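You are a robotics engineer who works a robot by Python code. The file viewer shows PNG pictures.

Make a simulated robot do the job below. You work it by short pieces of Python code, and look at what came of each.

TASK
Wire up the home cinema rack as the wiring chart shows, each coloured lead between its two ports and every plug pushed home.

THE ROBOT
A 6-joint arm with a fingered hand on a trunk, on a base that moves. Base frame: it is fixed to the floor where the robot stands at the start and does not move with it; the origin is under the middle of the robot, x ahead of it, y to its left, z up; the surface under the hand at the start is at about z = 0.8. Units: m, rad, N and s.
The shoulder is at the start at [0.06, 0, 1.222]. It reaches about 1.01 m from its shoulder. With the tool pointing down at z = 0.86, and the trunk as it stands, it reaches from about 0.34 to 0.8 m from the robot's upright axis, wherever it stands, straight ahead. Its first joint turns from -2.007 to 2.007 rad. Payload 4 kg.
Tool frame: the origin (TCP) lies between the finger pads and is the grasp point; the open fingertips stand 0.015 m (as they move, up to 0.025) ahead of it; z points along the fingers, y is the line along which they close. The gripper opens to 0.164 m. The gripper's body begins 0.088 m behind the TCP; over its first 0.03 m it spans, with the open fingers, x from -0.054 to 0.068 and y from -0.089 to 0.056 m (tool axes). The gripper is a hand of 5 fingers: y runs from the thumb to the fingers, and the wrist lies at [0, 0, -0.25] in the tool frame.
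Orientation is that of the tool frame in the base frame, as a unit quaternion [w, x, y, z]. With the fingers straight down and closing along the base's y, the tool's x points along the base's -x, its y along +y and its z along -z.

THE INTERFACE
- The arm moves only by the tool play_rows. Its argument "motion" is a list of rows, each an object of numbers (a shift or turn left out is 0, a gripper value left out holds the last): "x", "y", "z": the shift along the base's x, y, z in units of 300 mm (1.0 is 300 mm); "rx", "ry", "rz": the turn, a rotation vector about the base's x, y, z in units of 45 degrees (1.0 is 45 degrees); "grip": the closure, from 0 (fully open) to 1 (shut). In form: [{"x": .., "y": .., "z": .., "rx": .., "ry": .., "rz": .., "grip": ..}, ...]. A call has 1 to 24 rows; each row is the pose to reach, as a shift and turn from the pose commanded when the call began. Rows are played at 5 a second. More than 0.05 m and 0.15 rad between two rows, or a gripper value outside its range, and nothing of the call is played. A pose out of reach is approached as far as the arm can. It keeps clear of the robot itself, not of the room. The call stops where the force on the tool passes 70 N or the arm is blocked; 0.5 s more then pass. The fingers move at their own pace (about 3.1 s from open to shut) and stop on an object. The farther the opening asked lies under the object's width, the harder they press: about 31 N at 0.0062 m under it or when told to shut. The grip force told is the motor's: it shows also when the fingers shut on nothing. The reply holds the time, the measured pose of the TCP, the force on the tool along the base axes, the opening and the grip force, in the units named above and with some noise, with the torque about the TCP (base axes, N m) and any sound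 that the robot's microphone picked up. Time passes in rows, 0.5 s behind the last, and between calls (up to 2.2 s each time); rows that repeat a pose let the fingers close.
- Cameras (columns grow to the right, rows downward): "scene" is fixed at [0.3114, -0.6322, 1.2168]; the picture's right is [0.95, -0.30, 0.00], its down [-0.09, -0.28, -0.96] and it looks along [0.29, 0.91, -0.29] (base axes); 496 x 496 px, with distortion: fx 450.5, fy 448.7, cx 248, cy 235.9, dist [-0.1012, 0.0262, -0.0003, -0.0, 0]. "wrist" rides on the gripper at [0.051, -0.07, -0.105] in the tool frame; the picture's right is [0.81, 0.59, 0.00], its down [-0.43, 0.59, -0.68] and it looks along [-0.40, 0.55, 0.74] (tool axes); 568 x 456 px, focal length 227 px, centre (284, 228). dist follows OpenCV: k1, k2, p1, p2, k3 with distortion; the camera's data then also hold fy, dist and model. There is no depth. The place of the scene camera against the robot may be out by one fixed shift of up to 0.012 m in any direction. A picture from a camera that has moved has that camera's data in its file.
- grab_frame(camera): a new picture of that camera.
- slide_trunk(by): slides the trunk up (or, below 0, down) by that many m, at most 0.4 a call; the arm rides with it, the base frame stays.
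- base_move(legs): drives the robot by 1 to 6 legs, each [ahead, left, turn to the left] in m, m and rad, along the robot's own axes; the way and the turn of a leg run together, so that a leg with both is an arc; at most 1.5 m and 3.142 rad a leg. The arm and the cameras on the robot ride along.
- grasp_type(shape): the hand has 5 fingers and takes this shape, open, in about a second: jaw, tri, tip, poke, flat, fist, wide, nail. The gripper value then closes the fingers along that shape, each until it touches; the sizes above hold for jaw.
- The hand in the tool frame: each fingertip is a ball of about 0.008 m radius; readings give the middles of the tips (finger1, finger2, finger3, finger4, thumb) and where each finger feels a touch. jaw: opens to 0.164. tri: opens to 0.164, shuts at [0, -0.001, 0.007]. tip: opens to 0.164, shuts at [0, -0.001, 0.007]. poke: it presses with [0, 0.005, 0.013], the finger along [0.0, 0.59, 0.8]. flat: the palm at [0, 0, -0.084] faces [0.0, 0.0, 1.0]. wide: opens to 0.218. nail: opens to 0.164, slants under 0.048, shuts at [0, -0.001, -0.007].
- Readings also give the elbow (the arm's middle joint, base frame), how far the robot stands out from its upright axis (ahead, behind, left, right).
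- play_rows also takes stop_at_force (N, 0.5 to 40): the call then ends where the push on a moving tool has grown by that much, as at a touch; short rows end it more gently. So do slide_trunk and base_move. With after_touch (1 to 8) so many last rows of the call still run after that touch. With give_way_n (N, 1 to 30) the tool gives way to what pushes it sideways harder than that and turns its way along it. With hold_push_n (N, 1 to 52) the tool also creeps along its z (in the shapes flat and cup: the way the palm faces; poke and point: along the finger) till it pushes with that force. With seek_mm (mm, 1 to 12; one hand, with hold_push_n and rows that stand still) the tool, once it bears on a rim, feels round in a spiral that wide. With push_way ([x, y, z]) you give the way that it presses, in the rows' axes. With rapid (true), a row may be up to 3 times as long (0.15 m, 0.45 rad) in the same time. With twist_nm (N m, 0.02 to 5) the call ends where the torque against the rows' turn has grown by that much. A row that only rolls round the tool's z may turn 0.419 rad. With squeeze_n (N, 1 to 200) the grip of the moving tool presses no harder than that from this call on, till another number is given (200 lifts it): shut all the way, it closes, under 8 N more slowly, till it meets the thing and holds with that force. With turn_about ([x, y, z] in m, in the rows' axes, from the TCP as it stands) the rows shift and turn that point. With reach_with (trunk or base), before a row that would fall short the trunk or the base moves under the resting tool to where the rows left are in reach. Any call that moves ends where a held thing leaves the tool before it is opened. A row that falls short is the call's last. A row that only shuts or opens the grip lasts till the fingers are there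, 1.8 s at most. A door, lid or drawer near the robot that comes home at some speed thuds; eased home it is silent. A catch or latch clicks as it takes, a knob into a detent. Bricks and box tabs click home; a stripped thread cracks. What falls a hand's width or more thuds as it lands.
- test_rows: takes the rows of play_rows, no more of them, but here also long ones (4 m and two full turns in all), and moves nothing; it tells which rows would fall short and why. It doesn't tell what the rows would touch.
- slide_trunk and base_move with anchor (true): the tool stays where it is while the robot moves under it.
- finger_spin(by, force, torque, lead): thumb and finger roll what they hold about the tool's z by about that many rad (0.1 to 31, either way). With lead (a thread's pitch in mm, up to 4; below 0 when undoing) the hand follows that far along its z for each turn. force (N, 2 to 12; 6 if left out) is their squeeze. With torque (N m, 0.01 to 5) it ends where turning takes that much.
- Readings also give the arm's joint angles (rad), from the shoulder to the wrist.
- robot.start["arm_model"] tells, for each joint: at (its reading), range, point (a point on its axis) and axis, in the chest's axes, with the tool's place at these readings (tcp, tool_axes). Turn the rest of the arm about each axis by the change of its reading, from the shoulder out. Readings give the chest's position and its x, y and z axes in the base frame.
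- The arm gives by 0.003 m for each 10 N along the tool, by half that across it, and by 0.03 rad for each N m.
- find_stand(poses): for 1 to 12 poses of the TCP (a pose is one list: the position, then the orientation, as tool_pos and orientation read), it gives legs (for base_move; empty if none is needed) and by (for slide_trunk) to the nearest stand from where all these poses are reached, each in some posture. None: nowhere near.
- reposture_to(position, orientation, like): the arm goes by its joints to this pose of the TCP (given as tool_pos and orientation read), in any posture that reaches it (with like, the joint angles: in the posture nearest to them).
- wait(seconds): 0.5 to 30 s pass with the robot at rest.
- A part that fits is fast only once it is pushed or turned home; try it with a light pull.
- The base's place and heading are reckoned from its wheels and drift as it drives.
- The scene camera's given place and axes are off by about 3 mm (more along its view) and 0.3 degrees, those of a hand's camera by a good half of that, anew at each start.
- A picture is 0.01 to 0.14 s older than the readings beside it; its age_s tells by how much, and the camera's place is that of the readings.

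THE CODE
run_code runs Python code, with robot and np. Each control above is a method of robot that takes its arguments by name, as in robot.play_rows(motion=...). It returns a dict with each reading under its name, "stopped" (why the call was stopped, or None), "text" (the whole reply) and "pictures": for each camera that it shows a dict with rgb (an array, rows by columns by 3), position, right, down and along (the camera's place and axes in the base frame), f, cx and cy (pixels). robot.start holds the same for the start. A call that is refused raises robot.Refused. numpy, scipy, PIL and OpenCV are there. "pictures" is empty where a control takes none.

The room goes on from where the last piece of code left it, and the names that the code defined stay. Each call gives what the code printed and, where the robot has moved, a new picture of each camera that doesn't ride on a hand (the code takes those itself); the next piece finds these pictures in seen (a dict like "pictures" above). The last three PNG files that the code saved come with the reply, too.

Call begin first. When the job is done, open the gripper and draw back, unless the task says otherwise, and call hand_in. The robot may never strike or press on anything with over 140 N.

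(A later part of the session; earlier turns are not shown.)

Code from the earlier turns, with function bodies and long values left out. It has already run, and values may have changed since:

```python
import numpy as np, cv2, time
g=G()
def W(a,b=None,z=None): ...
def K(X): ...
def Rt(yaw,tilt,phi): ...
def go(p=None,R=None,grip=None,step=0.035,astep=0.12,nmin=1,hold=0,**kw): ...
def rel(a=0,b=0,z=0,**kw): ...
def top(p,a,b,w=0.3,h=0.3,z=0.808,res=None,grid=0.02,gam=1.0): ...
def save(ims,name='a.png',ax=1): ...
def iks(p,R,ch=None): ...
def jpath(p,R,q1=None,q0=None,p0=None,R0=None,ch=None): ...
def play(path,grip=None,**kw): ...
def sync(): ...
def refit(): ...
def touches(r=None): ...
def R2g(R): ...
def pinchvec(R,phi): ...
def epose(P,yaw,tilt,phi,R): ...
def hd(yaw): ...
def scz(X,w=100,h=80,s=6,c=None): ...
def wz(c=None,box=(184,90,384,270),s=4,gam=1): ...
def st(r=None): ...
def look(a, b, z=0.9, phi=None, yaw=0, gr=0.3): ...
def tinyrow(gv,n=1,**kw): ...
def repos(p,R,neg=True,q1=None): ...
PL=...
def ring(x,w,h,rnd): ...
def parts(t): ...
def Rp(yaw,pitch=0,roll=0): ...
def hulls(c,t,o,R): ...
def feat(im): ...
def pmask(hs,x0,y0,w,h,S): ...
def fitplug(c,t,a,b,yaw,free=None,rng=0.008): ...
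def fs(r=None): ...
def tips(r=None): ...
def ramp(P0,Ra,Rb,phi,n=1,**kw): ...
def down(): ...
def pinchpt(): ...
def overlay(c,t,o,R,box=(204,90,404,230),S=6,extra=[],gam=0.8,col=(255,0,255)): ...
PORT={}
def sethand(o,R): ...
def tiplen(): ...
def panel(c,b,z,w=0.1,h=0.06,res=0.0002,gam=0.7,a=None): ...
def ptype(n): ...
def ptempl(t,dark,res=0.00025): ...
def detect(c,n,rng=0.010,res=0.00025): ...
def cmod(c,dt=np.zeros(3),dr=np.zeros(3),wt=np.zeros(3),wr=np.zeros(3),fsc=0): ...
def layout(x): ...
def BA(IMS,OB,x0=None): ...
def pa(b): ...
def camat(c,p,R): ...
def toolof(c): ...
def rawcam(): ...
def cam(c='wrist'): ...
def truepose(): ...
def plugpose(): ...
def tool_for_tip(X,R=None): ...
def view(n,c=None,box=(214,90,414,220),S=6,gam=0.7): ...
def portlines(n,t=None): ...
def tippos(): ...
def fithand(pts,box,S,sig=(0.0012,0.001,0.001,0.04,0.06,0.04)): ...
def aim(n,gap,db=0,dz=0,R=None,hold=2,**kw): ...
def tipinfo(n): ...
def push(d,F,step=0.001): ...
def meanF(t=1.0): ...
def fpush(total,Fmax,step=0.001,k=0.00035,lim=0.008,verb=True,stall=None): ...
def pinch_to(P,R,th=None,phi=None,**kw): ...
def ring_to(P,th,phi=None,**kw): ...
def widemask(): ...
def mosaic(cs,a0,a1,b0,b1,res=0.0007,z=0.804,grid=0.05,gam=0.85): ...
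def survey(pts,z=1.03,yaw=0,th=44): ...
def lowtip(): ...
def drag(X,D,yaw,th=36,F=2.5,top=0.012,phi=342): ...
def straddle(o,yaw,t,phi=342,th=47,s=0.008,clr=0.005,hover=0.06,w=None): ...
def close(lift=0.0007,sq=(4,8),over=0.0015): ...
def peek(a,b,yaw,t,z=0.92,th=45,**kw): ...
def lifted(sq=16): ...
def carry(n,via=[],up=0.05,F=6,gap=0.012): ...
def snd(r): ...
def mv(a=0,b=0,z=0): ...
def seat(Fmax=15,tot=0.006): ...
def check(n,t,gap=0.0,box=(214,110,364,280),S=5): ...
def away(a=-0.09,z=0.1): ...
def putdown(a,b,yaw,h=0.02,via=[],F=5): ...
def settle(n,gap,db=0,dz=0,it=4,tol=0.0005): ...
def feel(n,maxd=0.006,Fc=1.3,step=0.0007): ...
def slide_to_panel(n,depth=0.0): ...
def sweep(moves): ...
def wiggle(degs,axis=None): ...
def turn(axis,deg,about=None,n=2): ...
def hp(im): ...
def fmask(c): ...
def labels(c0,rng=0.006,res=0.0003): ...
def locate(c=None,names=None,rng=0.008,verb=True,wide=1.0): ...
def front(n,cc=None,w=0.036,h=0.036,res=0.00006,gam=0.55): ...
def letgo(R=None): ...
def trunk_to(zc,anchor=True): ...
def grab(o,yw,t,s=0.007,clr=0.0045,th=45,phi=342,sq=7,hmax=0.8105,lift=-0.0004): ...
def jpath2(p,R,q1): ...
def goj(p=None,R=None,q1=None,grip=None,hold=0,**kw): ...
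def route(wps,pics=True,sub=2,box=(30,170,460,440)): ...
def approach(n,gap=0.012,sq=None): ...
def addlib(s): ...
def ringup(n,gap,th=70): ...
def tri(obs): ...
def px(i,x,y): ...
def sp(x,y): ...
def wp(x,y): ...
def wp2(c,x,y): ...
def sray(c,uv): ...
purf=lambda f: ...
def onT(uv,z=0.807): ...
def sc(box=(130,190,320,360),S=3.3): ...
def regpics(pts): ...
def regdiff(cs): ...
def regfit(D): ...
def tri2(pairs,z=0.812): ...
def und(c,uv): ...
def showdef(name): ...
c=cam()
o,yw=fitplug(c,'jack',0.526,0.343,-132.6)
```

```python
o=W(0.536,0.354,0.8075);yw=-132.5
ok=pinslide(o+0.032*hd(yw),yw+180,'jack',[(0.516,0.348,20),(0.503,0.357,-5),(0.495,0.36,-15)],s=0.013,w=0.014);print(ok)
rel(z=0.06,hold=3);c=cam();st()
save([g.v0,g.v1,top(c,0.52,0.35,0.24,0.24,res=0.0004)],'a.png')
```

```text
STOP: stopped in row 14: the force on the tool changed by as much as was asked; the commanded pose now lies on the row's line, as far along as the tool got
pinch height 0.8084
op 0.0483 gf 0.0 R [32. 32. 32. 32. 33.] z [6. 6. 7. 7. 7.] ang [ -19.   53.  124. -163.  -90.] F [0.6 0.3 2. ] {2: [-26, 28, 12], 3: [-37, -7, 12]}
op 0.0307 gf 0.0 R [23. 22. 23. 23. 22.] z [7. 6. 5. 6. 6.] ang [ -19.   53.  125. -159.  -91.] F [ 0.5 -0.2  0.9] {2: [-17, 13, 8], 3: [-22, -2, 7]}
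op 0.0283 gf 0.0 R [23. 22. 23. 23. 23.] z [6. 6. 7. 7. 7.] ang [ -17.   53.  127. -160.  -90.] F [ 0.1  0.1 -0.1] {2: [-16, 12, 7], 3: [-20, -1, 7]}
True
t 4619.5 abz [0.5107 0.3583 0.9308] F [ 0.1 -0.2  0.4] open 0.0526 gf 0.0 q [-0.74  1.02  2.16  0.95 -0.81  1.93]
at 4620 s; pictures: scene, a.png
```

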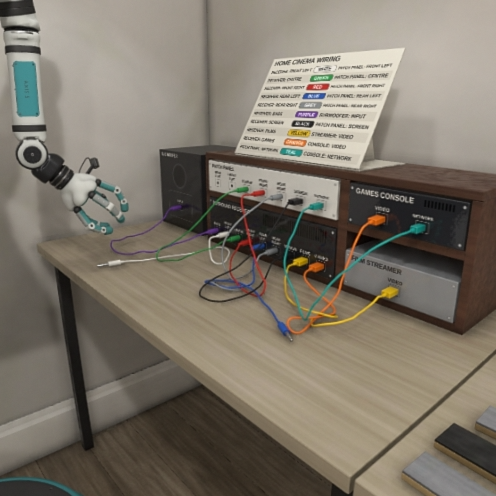

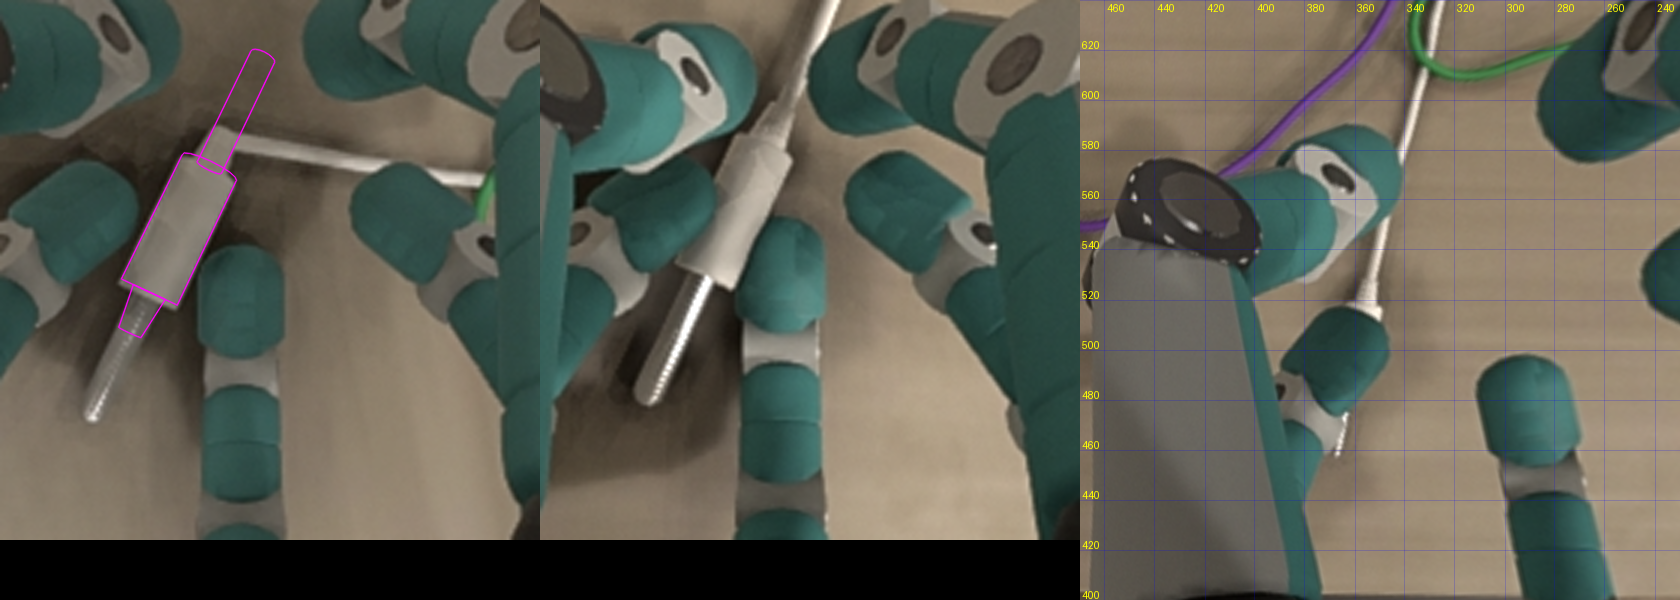

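```python
go(W(0.51,0.34,1.0),grip=0.3,squeeze_n=200)
goj(W(0.52,0.25,1.06),Rt(-60,40,342));st()
repos(W(0.52,0.25,1.06),Rt(-120,40,342),neg=False);st()
for p_,y_ in [((0.5,0.33,1.0),-160),((0.49,0.358,0.94),167),((0.5,0.358,0.84),167)]:
    print(y_,[q.round(2) for q in iks(W(*p_),Rt(y_,45,342))])
```

```text
t 4623.0 abz [0.5201 0.2495 1.0586] F [ 0.  -0.2  0.1] open 0.1139 gf 0.1 q [-0.55  0.65  2.15  1.96 -0.77  1.39]
t 4629.0 abz [0.5198 0.249  1.0616] F [ 0.4 -0.4  0.5] open 0.1139 gf 0.0 q [-0.4   0.87  1.66 -0.42  1.24 -1.64]
-160 []
167 [array([-0.26,  1.25,  0.  ,  1.33,  0.34,  1.31, -1.  ]), array([-0.26,  1.25,  0.  ,  1.33, -2.8 , -1.31,  2.14])]
167 [array([-0.25,  1.54,  0.  ,  1.03,  0.34,  1.31, -1.  ]), array([-0.25,  1.54,  0.  ,  1.03, -2.81, -1.31,  2.14])]
at 4629 s; pictures: scene
```

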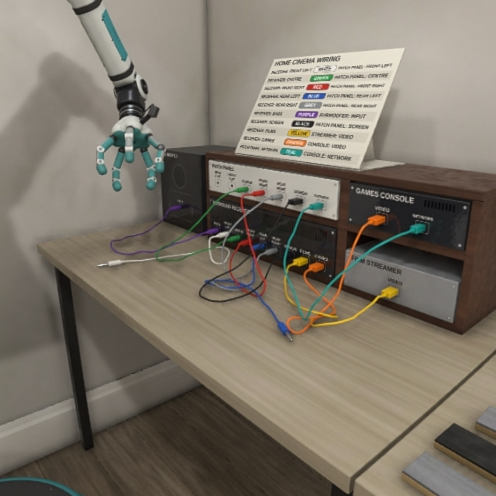

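```python
goj(W(0.48,0.33,0.96),Rt(170,45,342));st()
o,yw=peek(0.499,0.358,167,'jack',z=0.93);st()
save([g.vis,top(g.c,0.52,0.35,0.24,0.24,res=0.0004)],'a.png')
```

```text
t 4631.4 abz [0.4802 0.3302 0.9607] F [-0.2 -0.6 -0.7] open 0.1139 gf 0.1 q [-0.23  1.17  1.42  0.28  1.3  -1.05]
fit jack rear [0.5186 0.3554 0.8075] yaw 168.4 q 0.88 {}
t 4632.5 abz [0.4912 0.3614 0.9298] F [ 0.3  0.2 -0.4] open 0.1139 gf 0.0 q [-0.26  1.27  1.31  0.34  1.31 -1.  ]
at 4633 s; pictures: scene, a.png
```

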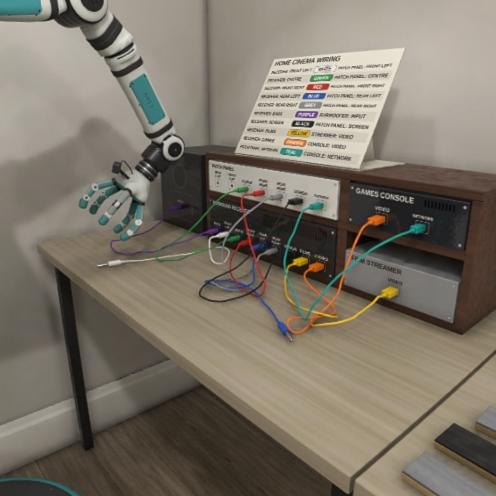

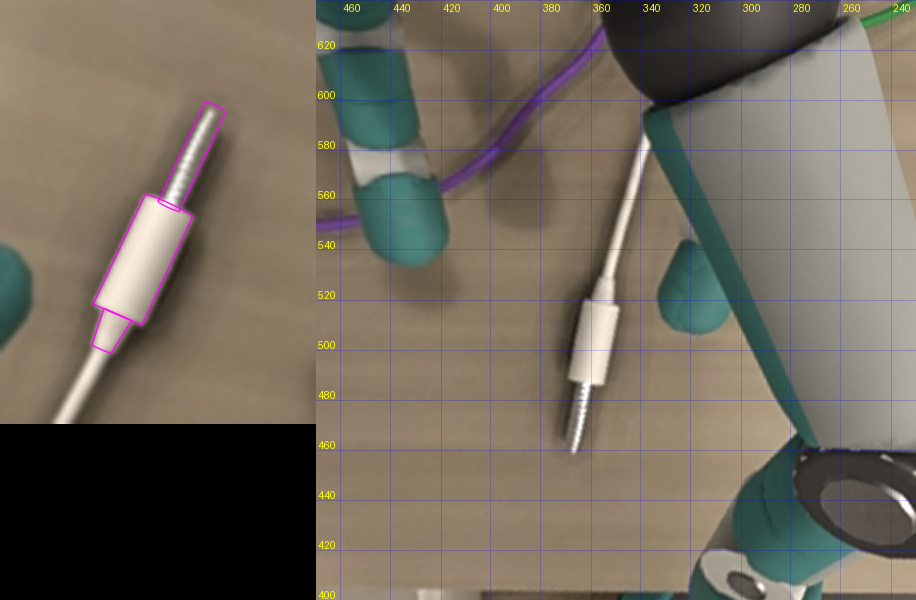

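```python
ok=grab(o,yw,'jack',s=0.010,sq=8);print(ok);st();save([g.v0,g.v1],'a.png')
```

```text
STOP: stopped in row 14: the force on the tool changed by as much as was asked; the commanded pose now lies on the row's line, as far along as the tool got
pinch height 0.8093
op 0.0503 gf 0.1 R [33. 34. 34. 32. 33.] z [7. 7. 6. 6. 8.] ang [ -18.   54.  126. -161.  -89.] F [0.9 0.1 0.3] {}
op 0.0308 gf 2.1 R [22. 21. 23. 22. 21.] z [6. 7. 6. 5. 6.] ang [ -16.   54.  125. -162.  -92.] F [-0.1  0.5  0.4] {2: [-17, 12, 7], 3: [-19, -1, 6]}
op 0.0262 gf 1.4 R [20. 19. 21. 20. 20.] z [5. 6. 6. 6. 6.] ang [ -19.   56.  121. -159.  -89.] F [ 0.  -0.1 -0.1] {2: [-14, 12, 7], 3: [-17, -2, 7]}
op 0.0249 gf 4.2 R [16. 15. 19. 18. 16.] z [4. 3. 6. 5. 5.] ang [ -22.   52.  117. -154.  -90.] F [ 0.2 -0.1 -0.5] {2: [-11, 11, 7], 3: [-15, -2, 6]}
op 0.0193 gf 8.1 R [11. 10. 16. 15. 12.] z [3. 2. 5. 4. 5.] ang [ -20.   62.  112. -145.  -91.] F [-0.2  0.1  0. ] {2: [-6, 10, 5], 3: [-9, -5, 4]}
True
t 4657.6 abz [0.5018 0.3577 0.8555] F [-0.2  0.1  0. ] open 0.0193 gf 8.1 q [-0.26  1.49  1.07  0.32  1.32 -1.01]
  touch [None, None, [-0.0057, 0.0099, 0.0049], [-0.0093, -0.0049, 0.0042], None]
at 4658 s; pictures: scene, a.png
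```

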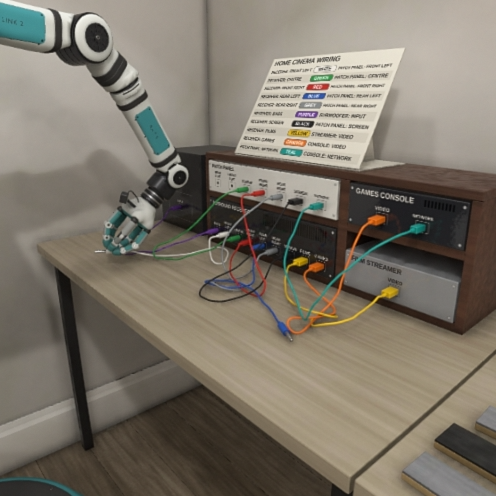

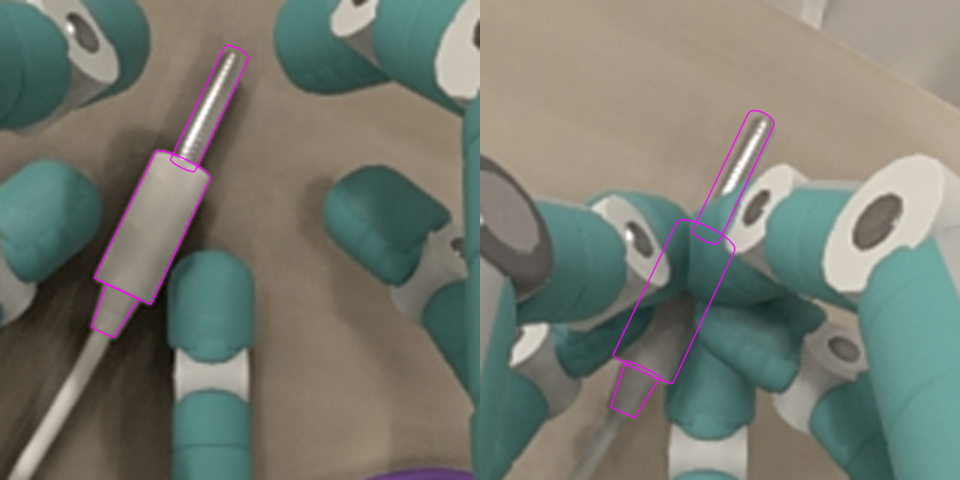

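```python
route([(0.51,0.39,0.88,160),(0.55,0.42,0.92,125),(0.60,0.41,0.97,80),(0.63,0.38,1.02,40)],box=(0,120,330,340));st()
```

```text
(0.51, 0.39, 0.88) F [-0.5 -0.3 -0.6] op 0.0193 [2, 3] 
(0.55, 0.42, 0.92) F [-0.8  0.5 -1.2] op 0.0195 [2, 3] 
(0.6, 0.41, 0.97) F [-0.3 -0.4 -0.2] op 0.0195 [2, 3] 
(0.63, 0.38, 1.02) F [ 0.7  0.  -0.3] op 0.0195 [2, 3] 
t 4674.7 abz [0.6301 0.3801 1.0187] F [ 0.7  0.  -0.3] open 0.0195 gf 7.9 q [-0.23  0.81  2.08  2.51  0.58 -1.06]
  touch [None, None, [-0.0057, 0.0103, 0.0056], [-0.0105, -0.0047, 0.0044], None]
at 4675 s; pictures: scene, a.png
```

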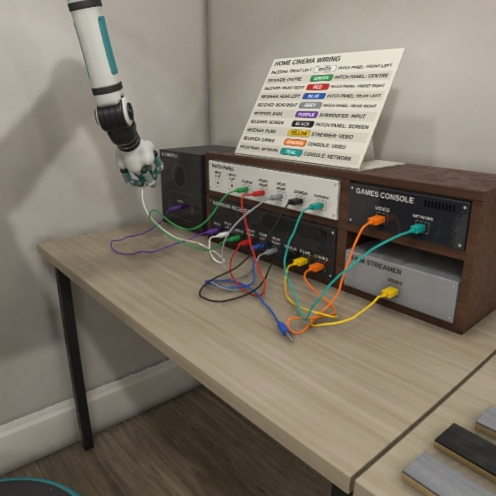

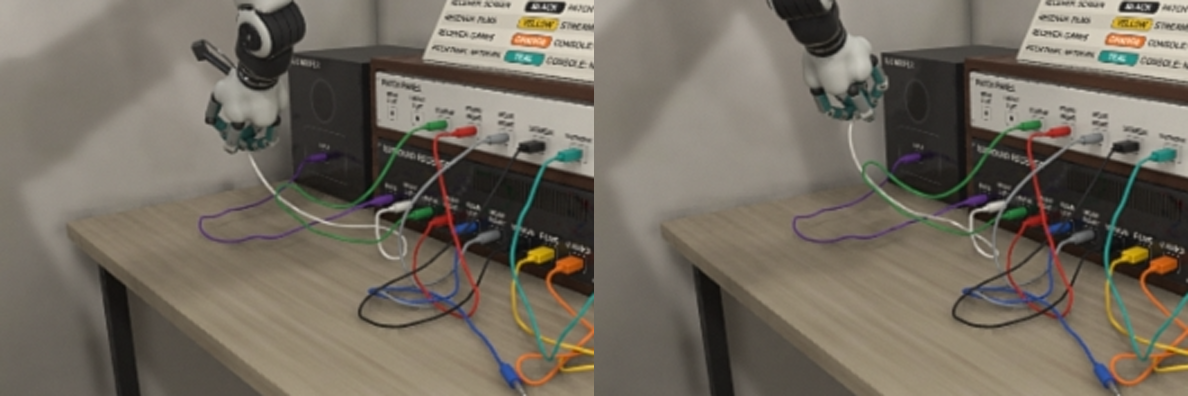

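```python
c=cam('scene');save([cv2.resize(c['rgb'][160:290,110:290],None,fx=6,fy=6,interpolation=cv2.INTER_CUBIC),cv2.resize(cam()['rgb'],None,fx=1.5,fy=1.5,interpolation=cv2.INTER_CUBIC)],'a.png')
```

```text
at 4677 s; pictures: a.png
```

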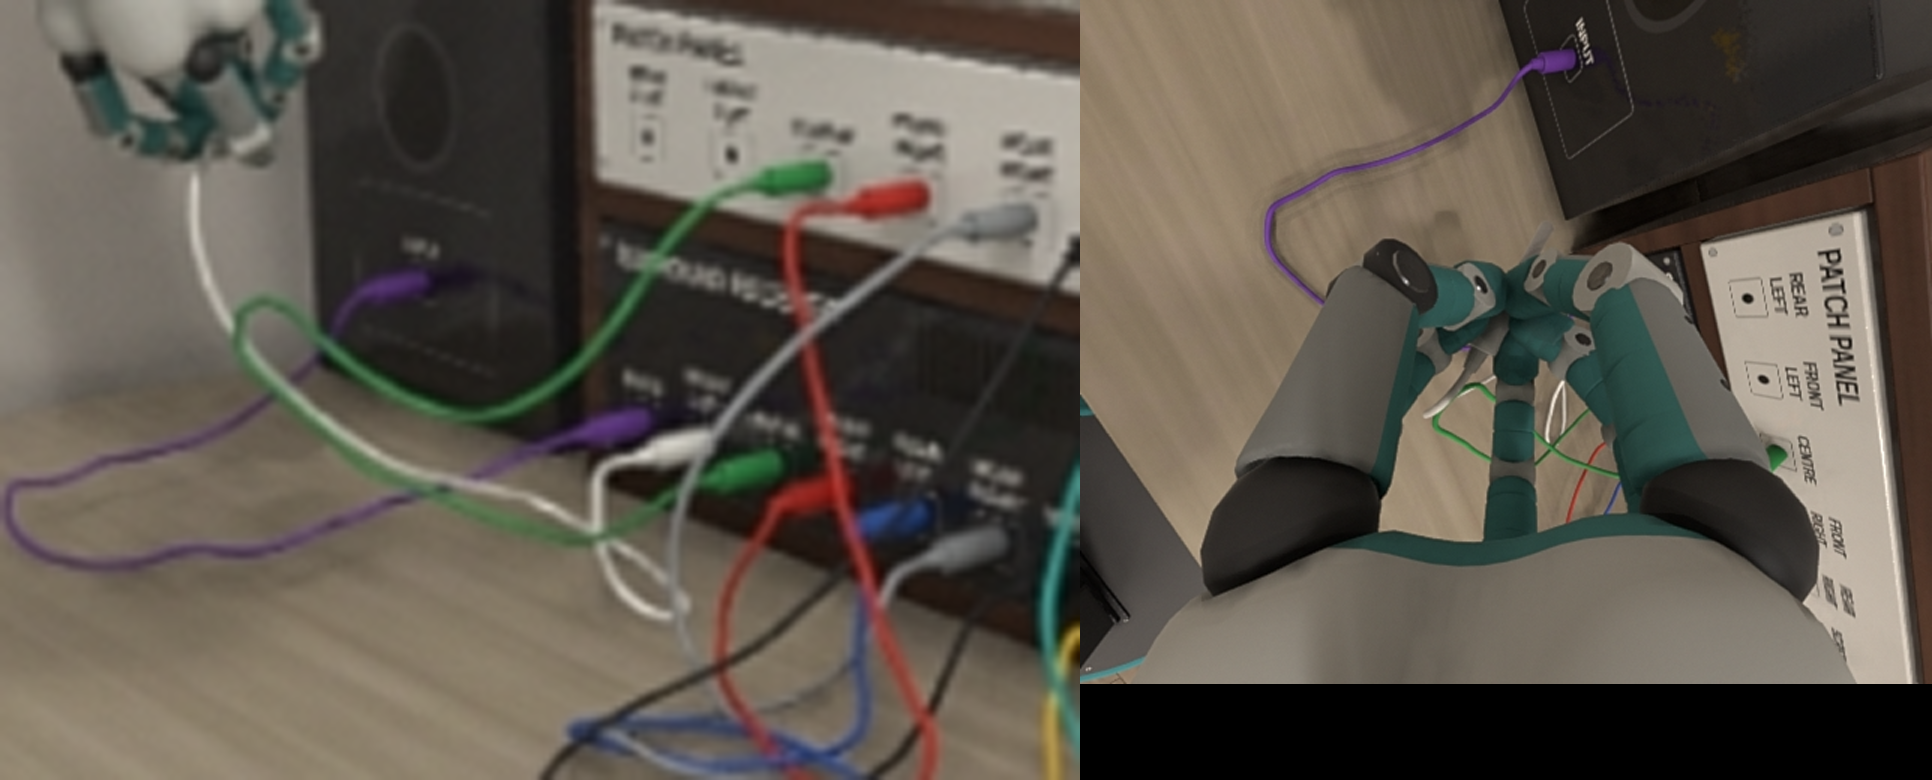

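```python
route([(0.66,0.33,1.03,30)],pics=False);toneg(0.66,0.30,1.03);trunk_to(1.42);fs()
route([(0.70,0.26,1.02,0)],box=(0,120,330,340))
```

```text
(0.66, 0.33, 1.03) F [ 0.3  0.1 -0.3] op 0.0195 [2, 3] 
{'err': np.float64(0.0661), 'jump': np.float64(1.39), 'marg': np.float64(0.0), 'sing': np.float64(0.13), 'q': array([-0.32,  0.78,  0.  ,  2.1 ,  0.43, -0.54,  1.73])} 14 [0.66 0.3  1.03] [0.66  0.328 1.03 ] tilt 16 45
{'err': np.float64(0.0), 'jump': np.float64(0.24), 'marg': np.float64(0.4), 'sing': np.float64(0.01), 'q': array([-0.32,  0.78,  0.  ,  2.1 ,  0.43, -0.54,  1.73])} 14 [0.562 0.26  0.966] [0.66  0.339 1.03 ] tilt 16 45
t 4688.9 abz [0.6586 0.3026 1.0305] F [-0.5  0.2  0.4] open 0.0195 gf 7.9 q [-0.32  0.77  2.1   0.44 -0.54  1.72]
  touch [None, None, [-0.0066, 0.0112, 0.0052], [-0.0102, -0.005, 0.0045], None]
op 0.0195 gf 7.7 R [11. 10. 16. 15. 12.] z [3. 2. 5. 4. 5.] ang [ -20.   62.  112. -145.  -91.] F [ 0.3 -0.3  0.4] {2: [-6, 10, 4], 3: [-10, -5, 5]}
(0.7, 0.26, 1.02) F [0.2 0.1 0.4] op 0.0195 [2, 3]
at 4693 s; pictures: scene, a.png
```

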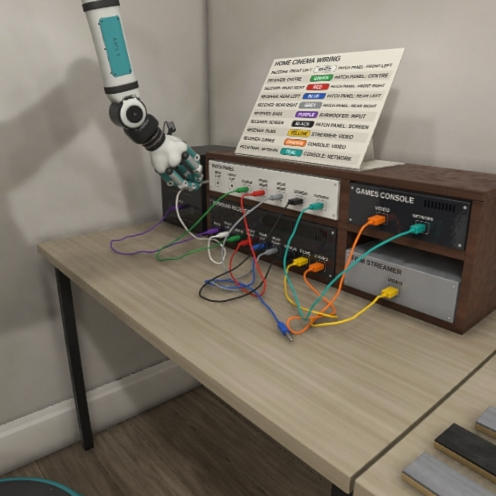

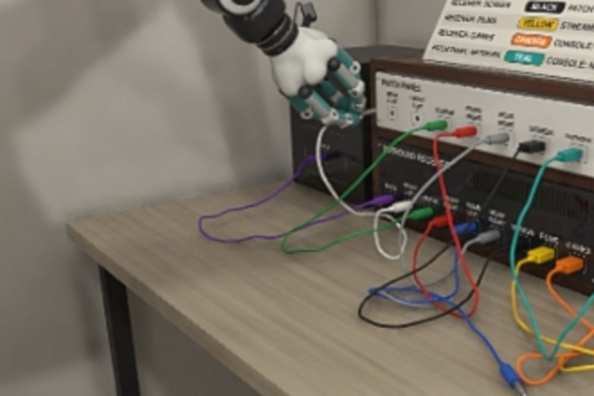

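```python
n='pFL';BX=(244,100,354,260);approach(n,0.010,sq=9)
```

```text
op 0.018 gf 4.9 R [11. 10. 16. 15. 12.] z [3. 2. 5. 5. 5.] ang [ -20.   62.  112. -146.  -91.] F [-0.2  0.2 -0.2] {2: [-6, 11, 5], 3: [-10, -5, 6]}
loc ['pRL', 'pFL'] off [-1.   0.1 -0.2] rot [-3.8  4.1 -2.4] vs reading [1.6 1.7 0.2] res 0.04
loc ['pRL', 'pFL'] off [-0.  -0.8 -0.1] rot [-3.4  2.9 -3.4] vs reading [ 1.1  0.3 -0.4] res 0.04
tip rel. port mm [-9.1 -0.9  0.2] yaw -0.5 pitch 0.1
t 4700.1 abz [0.7647 0.253  1.0036] F [ 0.1 -0.4  0.2] open 0.0168 gf 9.1 q [-0.17  1.09  1.7   0.28 -0.44  1.75]
  touch [None, None, [-0.0046, 0.0104, 0.0062], [-0.0084, -0.0048, 0.007], None]
at 4700 s; pictures: scene, a.png
```

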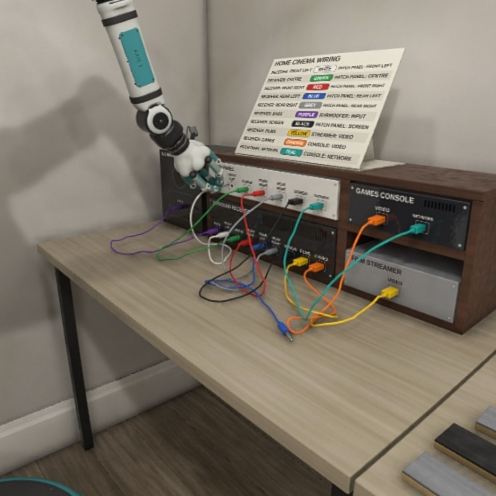

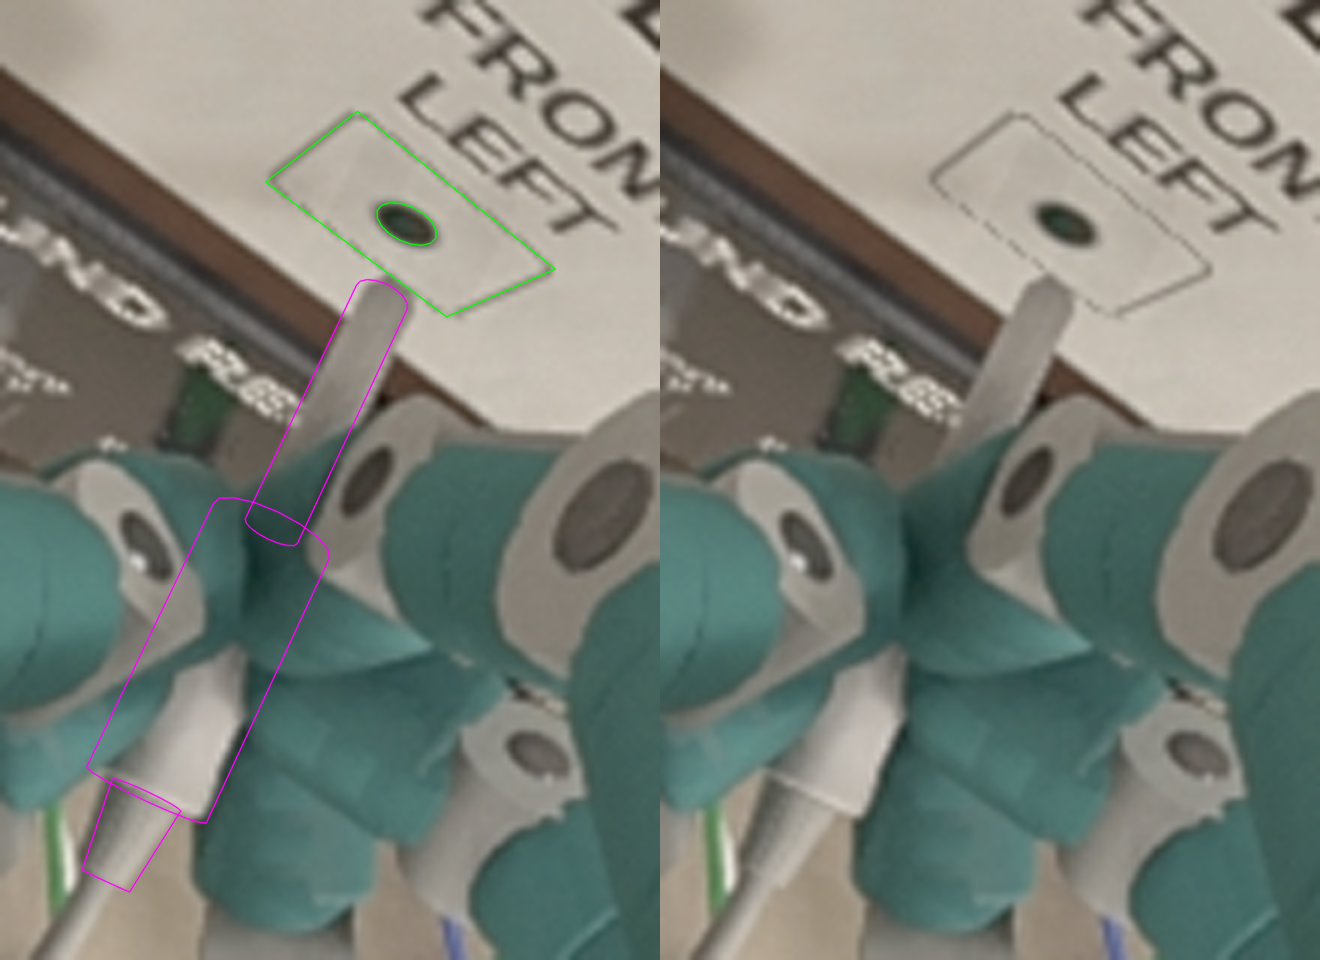

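```python
fithand([((.059,0,0),385,302),((-.010,0,0),104,876)],BX[:2],6,sig=(0.002,0.0015,0.0015,0.03,0.015,0.08))
settle(n,0.005,it=3); d,F=feel(n,maxd=0.007,step=0.001);print(d,F)
save([view(n,g.c,BX,6),front(n)],'a.png')
```

```text
shift mm [0.4 1.2 3. ] roll,down,left deg [-0.  -1.  -0.4] res [-0.2  0.3  0.2 -0.2]
tip rel. port mm [-5.3  0.7 -0.5] yaw -0.5 pitch -0.0
2.7:-0.1/-0.1/0.0 3.7:-0.3/-0.1/-0.0 4.7:0.2/-0.4/-0.2 5.7:0.2/-0.1/-0.1 6.7:0.1/-0.1/-0.3 7.7:0.4/-0.3/-0.1
loc ['pRL', 'prl', 'pfl'] off [-1.  -0.4  0.2] rot [-0.3  3.8 -3.9] vs reading [1.7 1.3 0. ] res 0.08
tip rel. port mm [7.1 1.4 1. ] yaw -0.5 pitch -0.0
0.007094859194148984 [-0.4073 -0.2795 -0.05  ]
at 4722 s; pictures: scene, a.png
```

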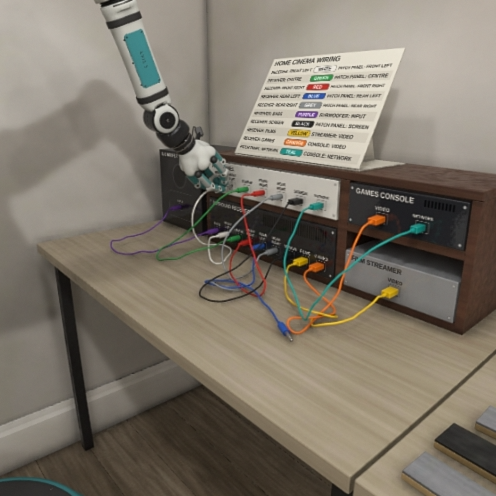

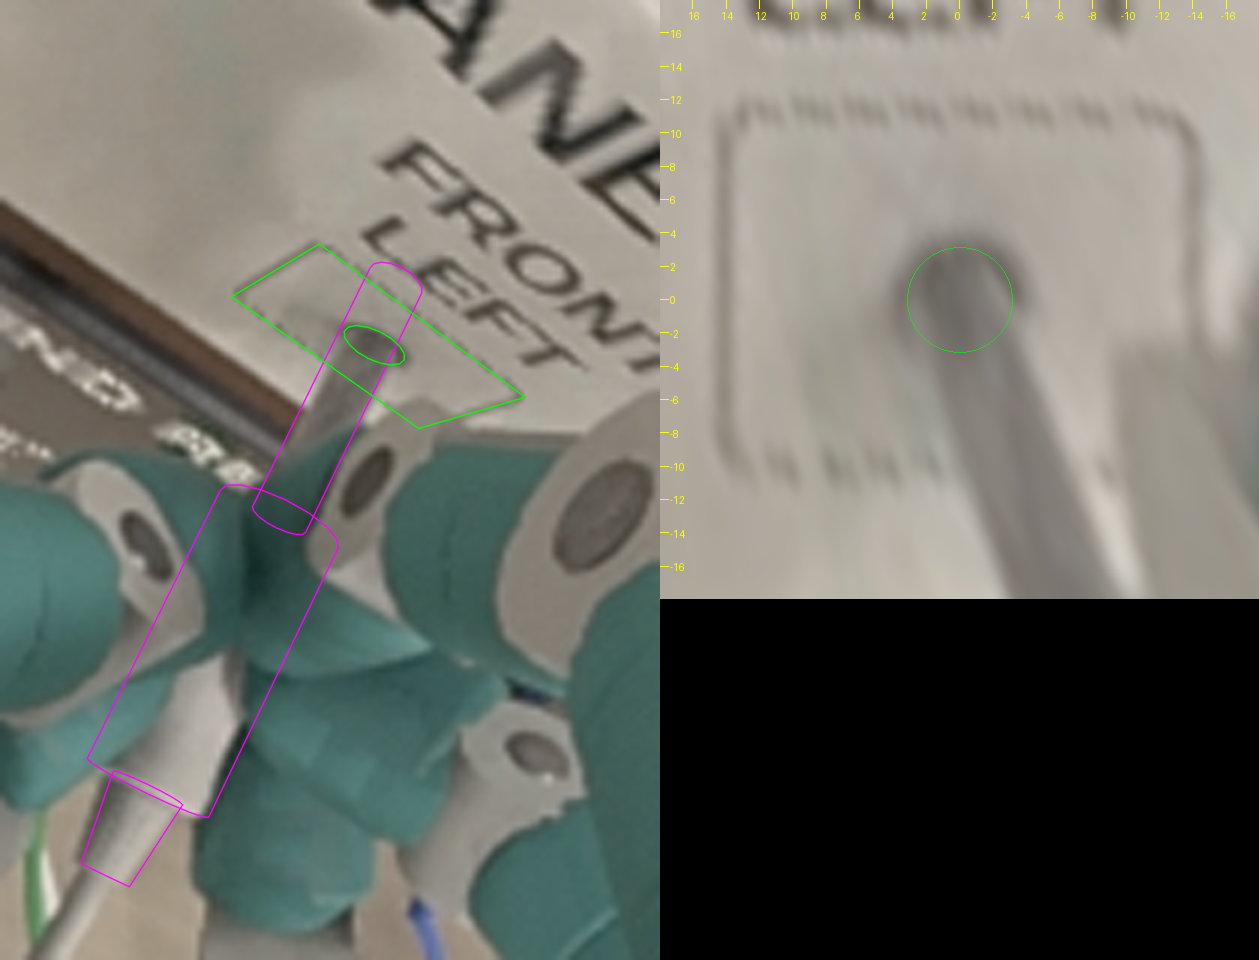

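```python
gap=inpart(n,0.018,Fm=6.5)
```

```text
1:0.3/-0.3/-0.1 3:0.7/-0.9/0.9 4:2.3/-0.4/0.9 6:5.0/-0.1/0.7 7:7.3/-0.4/1.5 lat [-0.4  0.8]
loc ['pRL'] off [-4.  -0.2 -0.1] rot [-0.8  6.4 -5.5] vs reading [0.1 1.3 0.1] res 0.01
tip rel. port mm [11.1  1.1  1.5] yaw -0.6 pitch -0.2
op 0.0165 gf 8.3 R [11.  8. 15. 15. 11.] z [3. 3. 6. 5. 4.] ang [ -20.   64.  109. -146.  -89.] F [-7.3 -0.4  1.5] {2: [-7, 10, 6], 3: [-10, -5, 6]}
gap 0.0204
op 0.037 gf 0.0 R [26. 27. 27. 26. 26.] z [6. 6. 7. 6. 7.] ang [ -18.   54.  126. -161.  -90.] F [-0.2  0.4  0.1] {}
loc ['pRL', 'prl', 'pfl'] off [-1.4  0.2  0.4] rot [-1.3  6.8 -6.2] vs reading [ 0.8  0.3 -1. ] res 0.10
at 4734 s; pictures: scene, a.png
```

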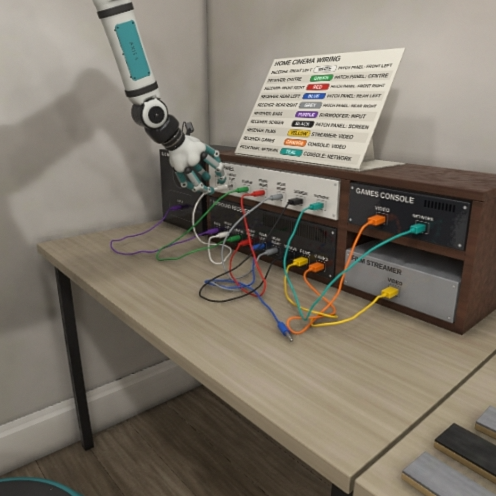

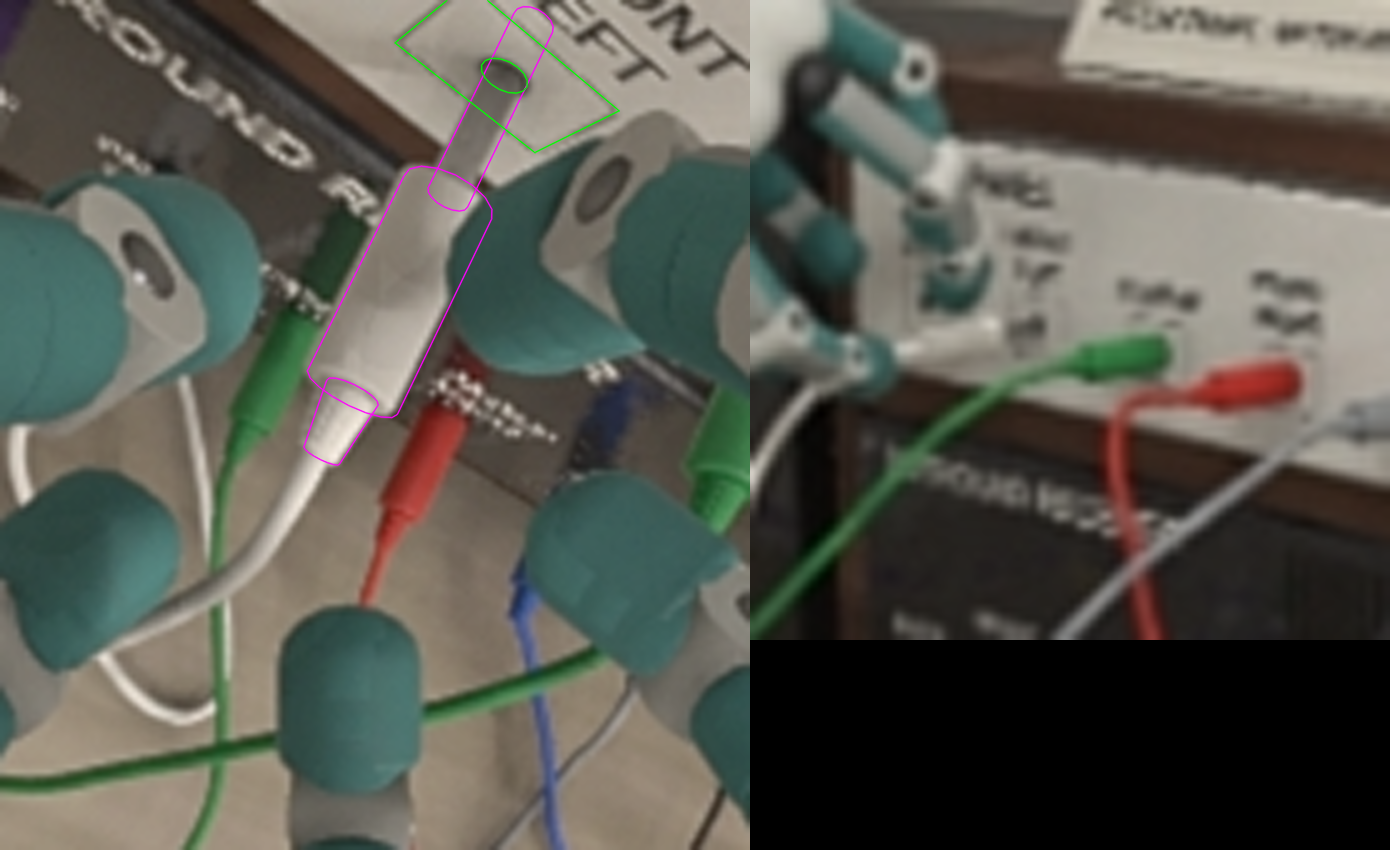

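```python
ringup(n,gap);save([wz(None,(214,130,374,300),4),scz(W(PORT[n]),80,80,8)],'b.png')
ok=home(n,'jack',tot=0.03,step=0.0014,lim=0.0035,k=0.0002);print(ok)
```

```text
op 0.0195 gf 1.7 R [16. 15. 12. 14. 15.] z [5. 6. 5. 5. 5.] ang [ -16.   55.  129. -164.  -91.] F [ 0.1 -0.   0.1] {}
op 0.0002 gf 3.6 R [ 9.  8.  7. 10. 10.] z [10.  9.  9. 10.  8.] ang [ -19.   54.  137. -156.  -91.] F [-1. -0.  0.] {0: [3, -2, 13], 1: [1, 1, 11], 2: [-4, 1, 12], 3: [-4, -2, 12], 4: [0, -5, 12]}
1:5.7/-0.1/0.6 3:5.4/-0.0/0.2 4:5.5/-0.6/0.5 6:5.1/-0.3/0.6 7:5.2/-0.2/0.1 8:7.0/-0.7/0.5 10:8.7/0.1/1.1 11:9.8/0.0/0.6 13:12.2/-0.2/1.2 14:12.5/-0.6/0.8 15:10.5/-0.9/0.9 17:9.3/-0.3/-0.1 18:9.1/-0.1/0.1 20:9.4/-0.7/0.3 21:9.7/-0.6/0.6snap lat [-0.7  1.4]
1:10.1/-0.5/0.2 2:12.1/-0.2/0.8 3:12.9/-0.7/0.4 4:14.1/-2.0/0.7 5:15.5/-1.0/1.0 6:16.7/-0.4/1.1 7:18.7/-0.0/1.4 lat [-0.5  0.4]
op 0.0002 gf 2.8 R [9. 8. 7. 9. 9.] z [ 9.  9. 10. 12.  7.] ang [ -20.   54.  136. -161.  -89.] F [-18.7  -0.    1.4] {0: [4, -2, 12], 1: [2, 2, 11], 2: [-2, 1, 12], 3: [-2, -2, 12], 4: [0, -4, 11]}
loc ['pRL', 'prl', 'pfl'] off [-0.7 -0.   1.1] rot [-2.1  7.2 -4.4] vs reading [ 1.7  1.  -0.7] res 0.14
True
at 4774 s; pictures: scene, b.png, a.png
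```

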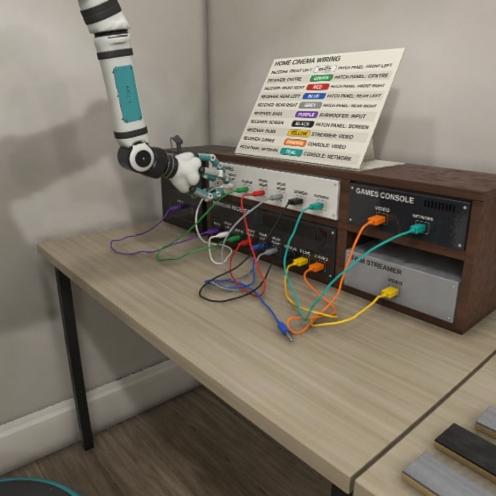

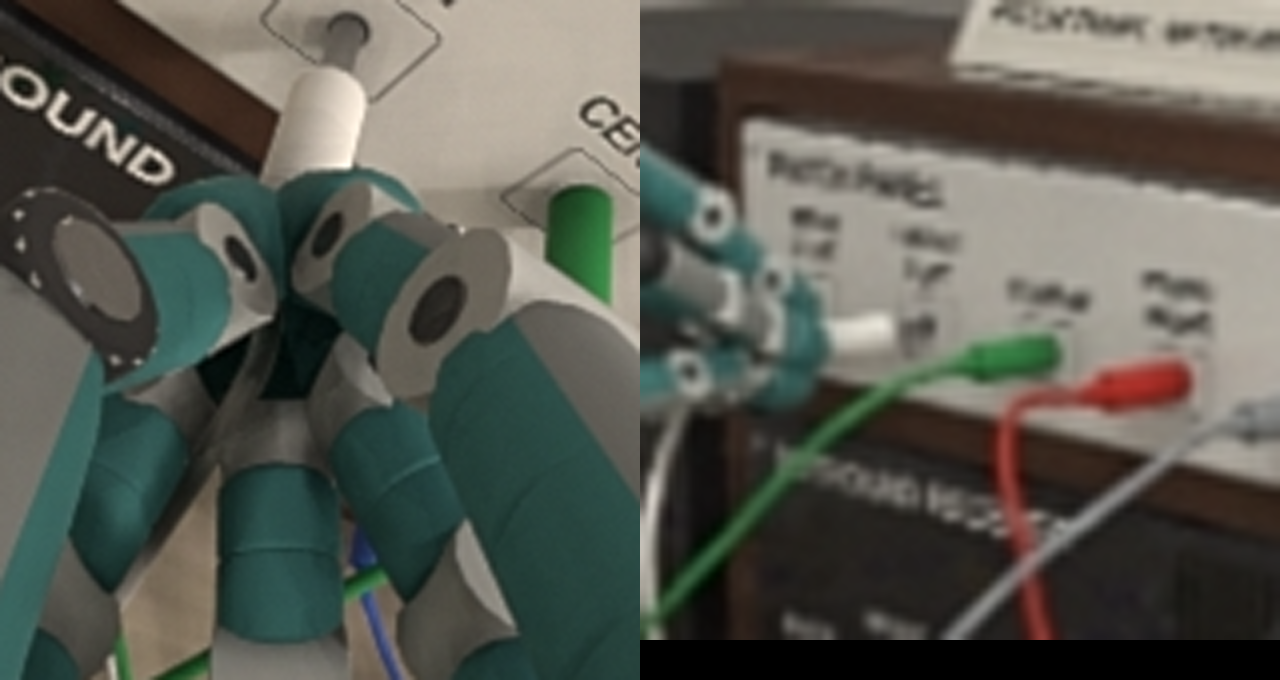

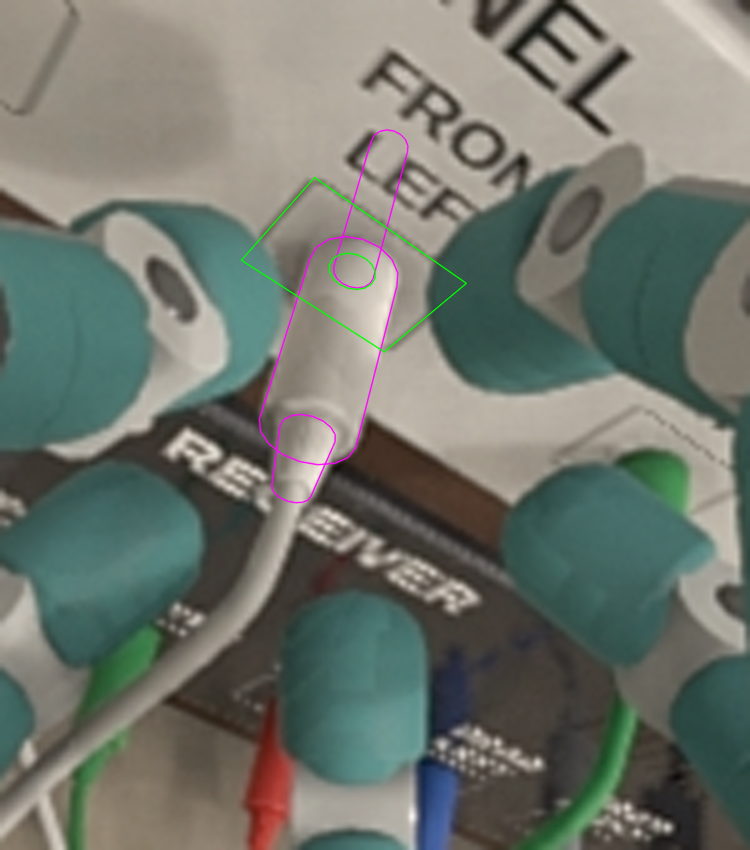

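```python
rel(a=-0.03,z=0.03,step=0.01,stop_at_force=4); go(W(0.60,0.25,1.10),Rt(0,45,342),stop_at_force=5); trunk_to(1.36)
cs=survey([(0.58,0.22),(0.57,0.12),(0.56,0.02),(0.56,-0.08),(0.54,-0.18)],z=1.03)
M=mosaic(cs,0.45,0.85,-0.32,0.38,res=0.0005);save([M],'a.png')
c=cam('scene');save([cv2.resize(c['rgb'][170:360,140:380],None,fx=6,fy=6,interpolation=cv2.INTER_CUBIC)],'b.png')
```

```text
at 4792 s; pictures: scene, a.png, b.png
```

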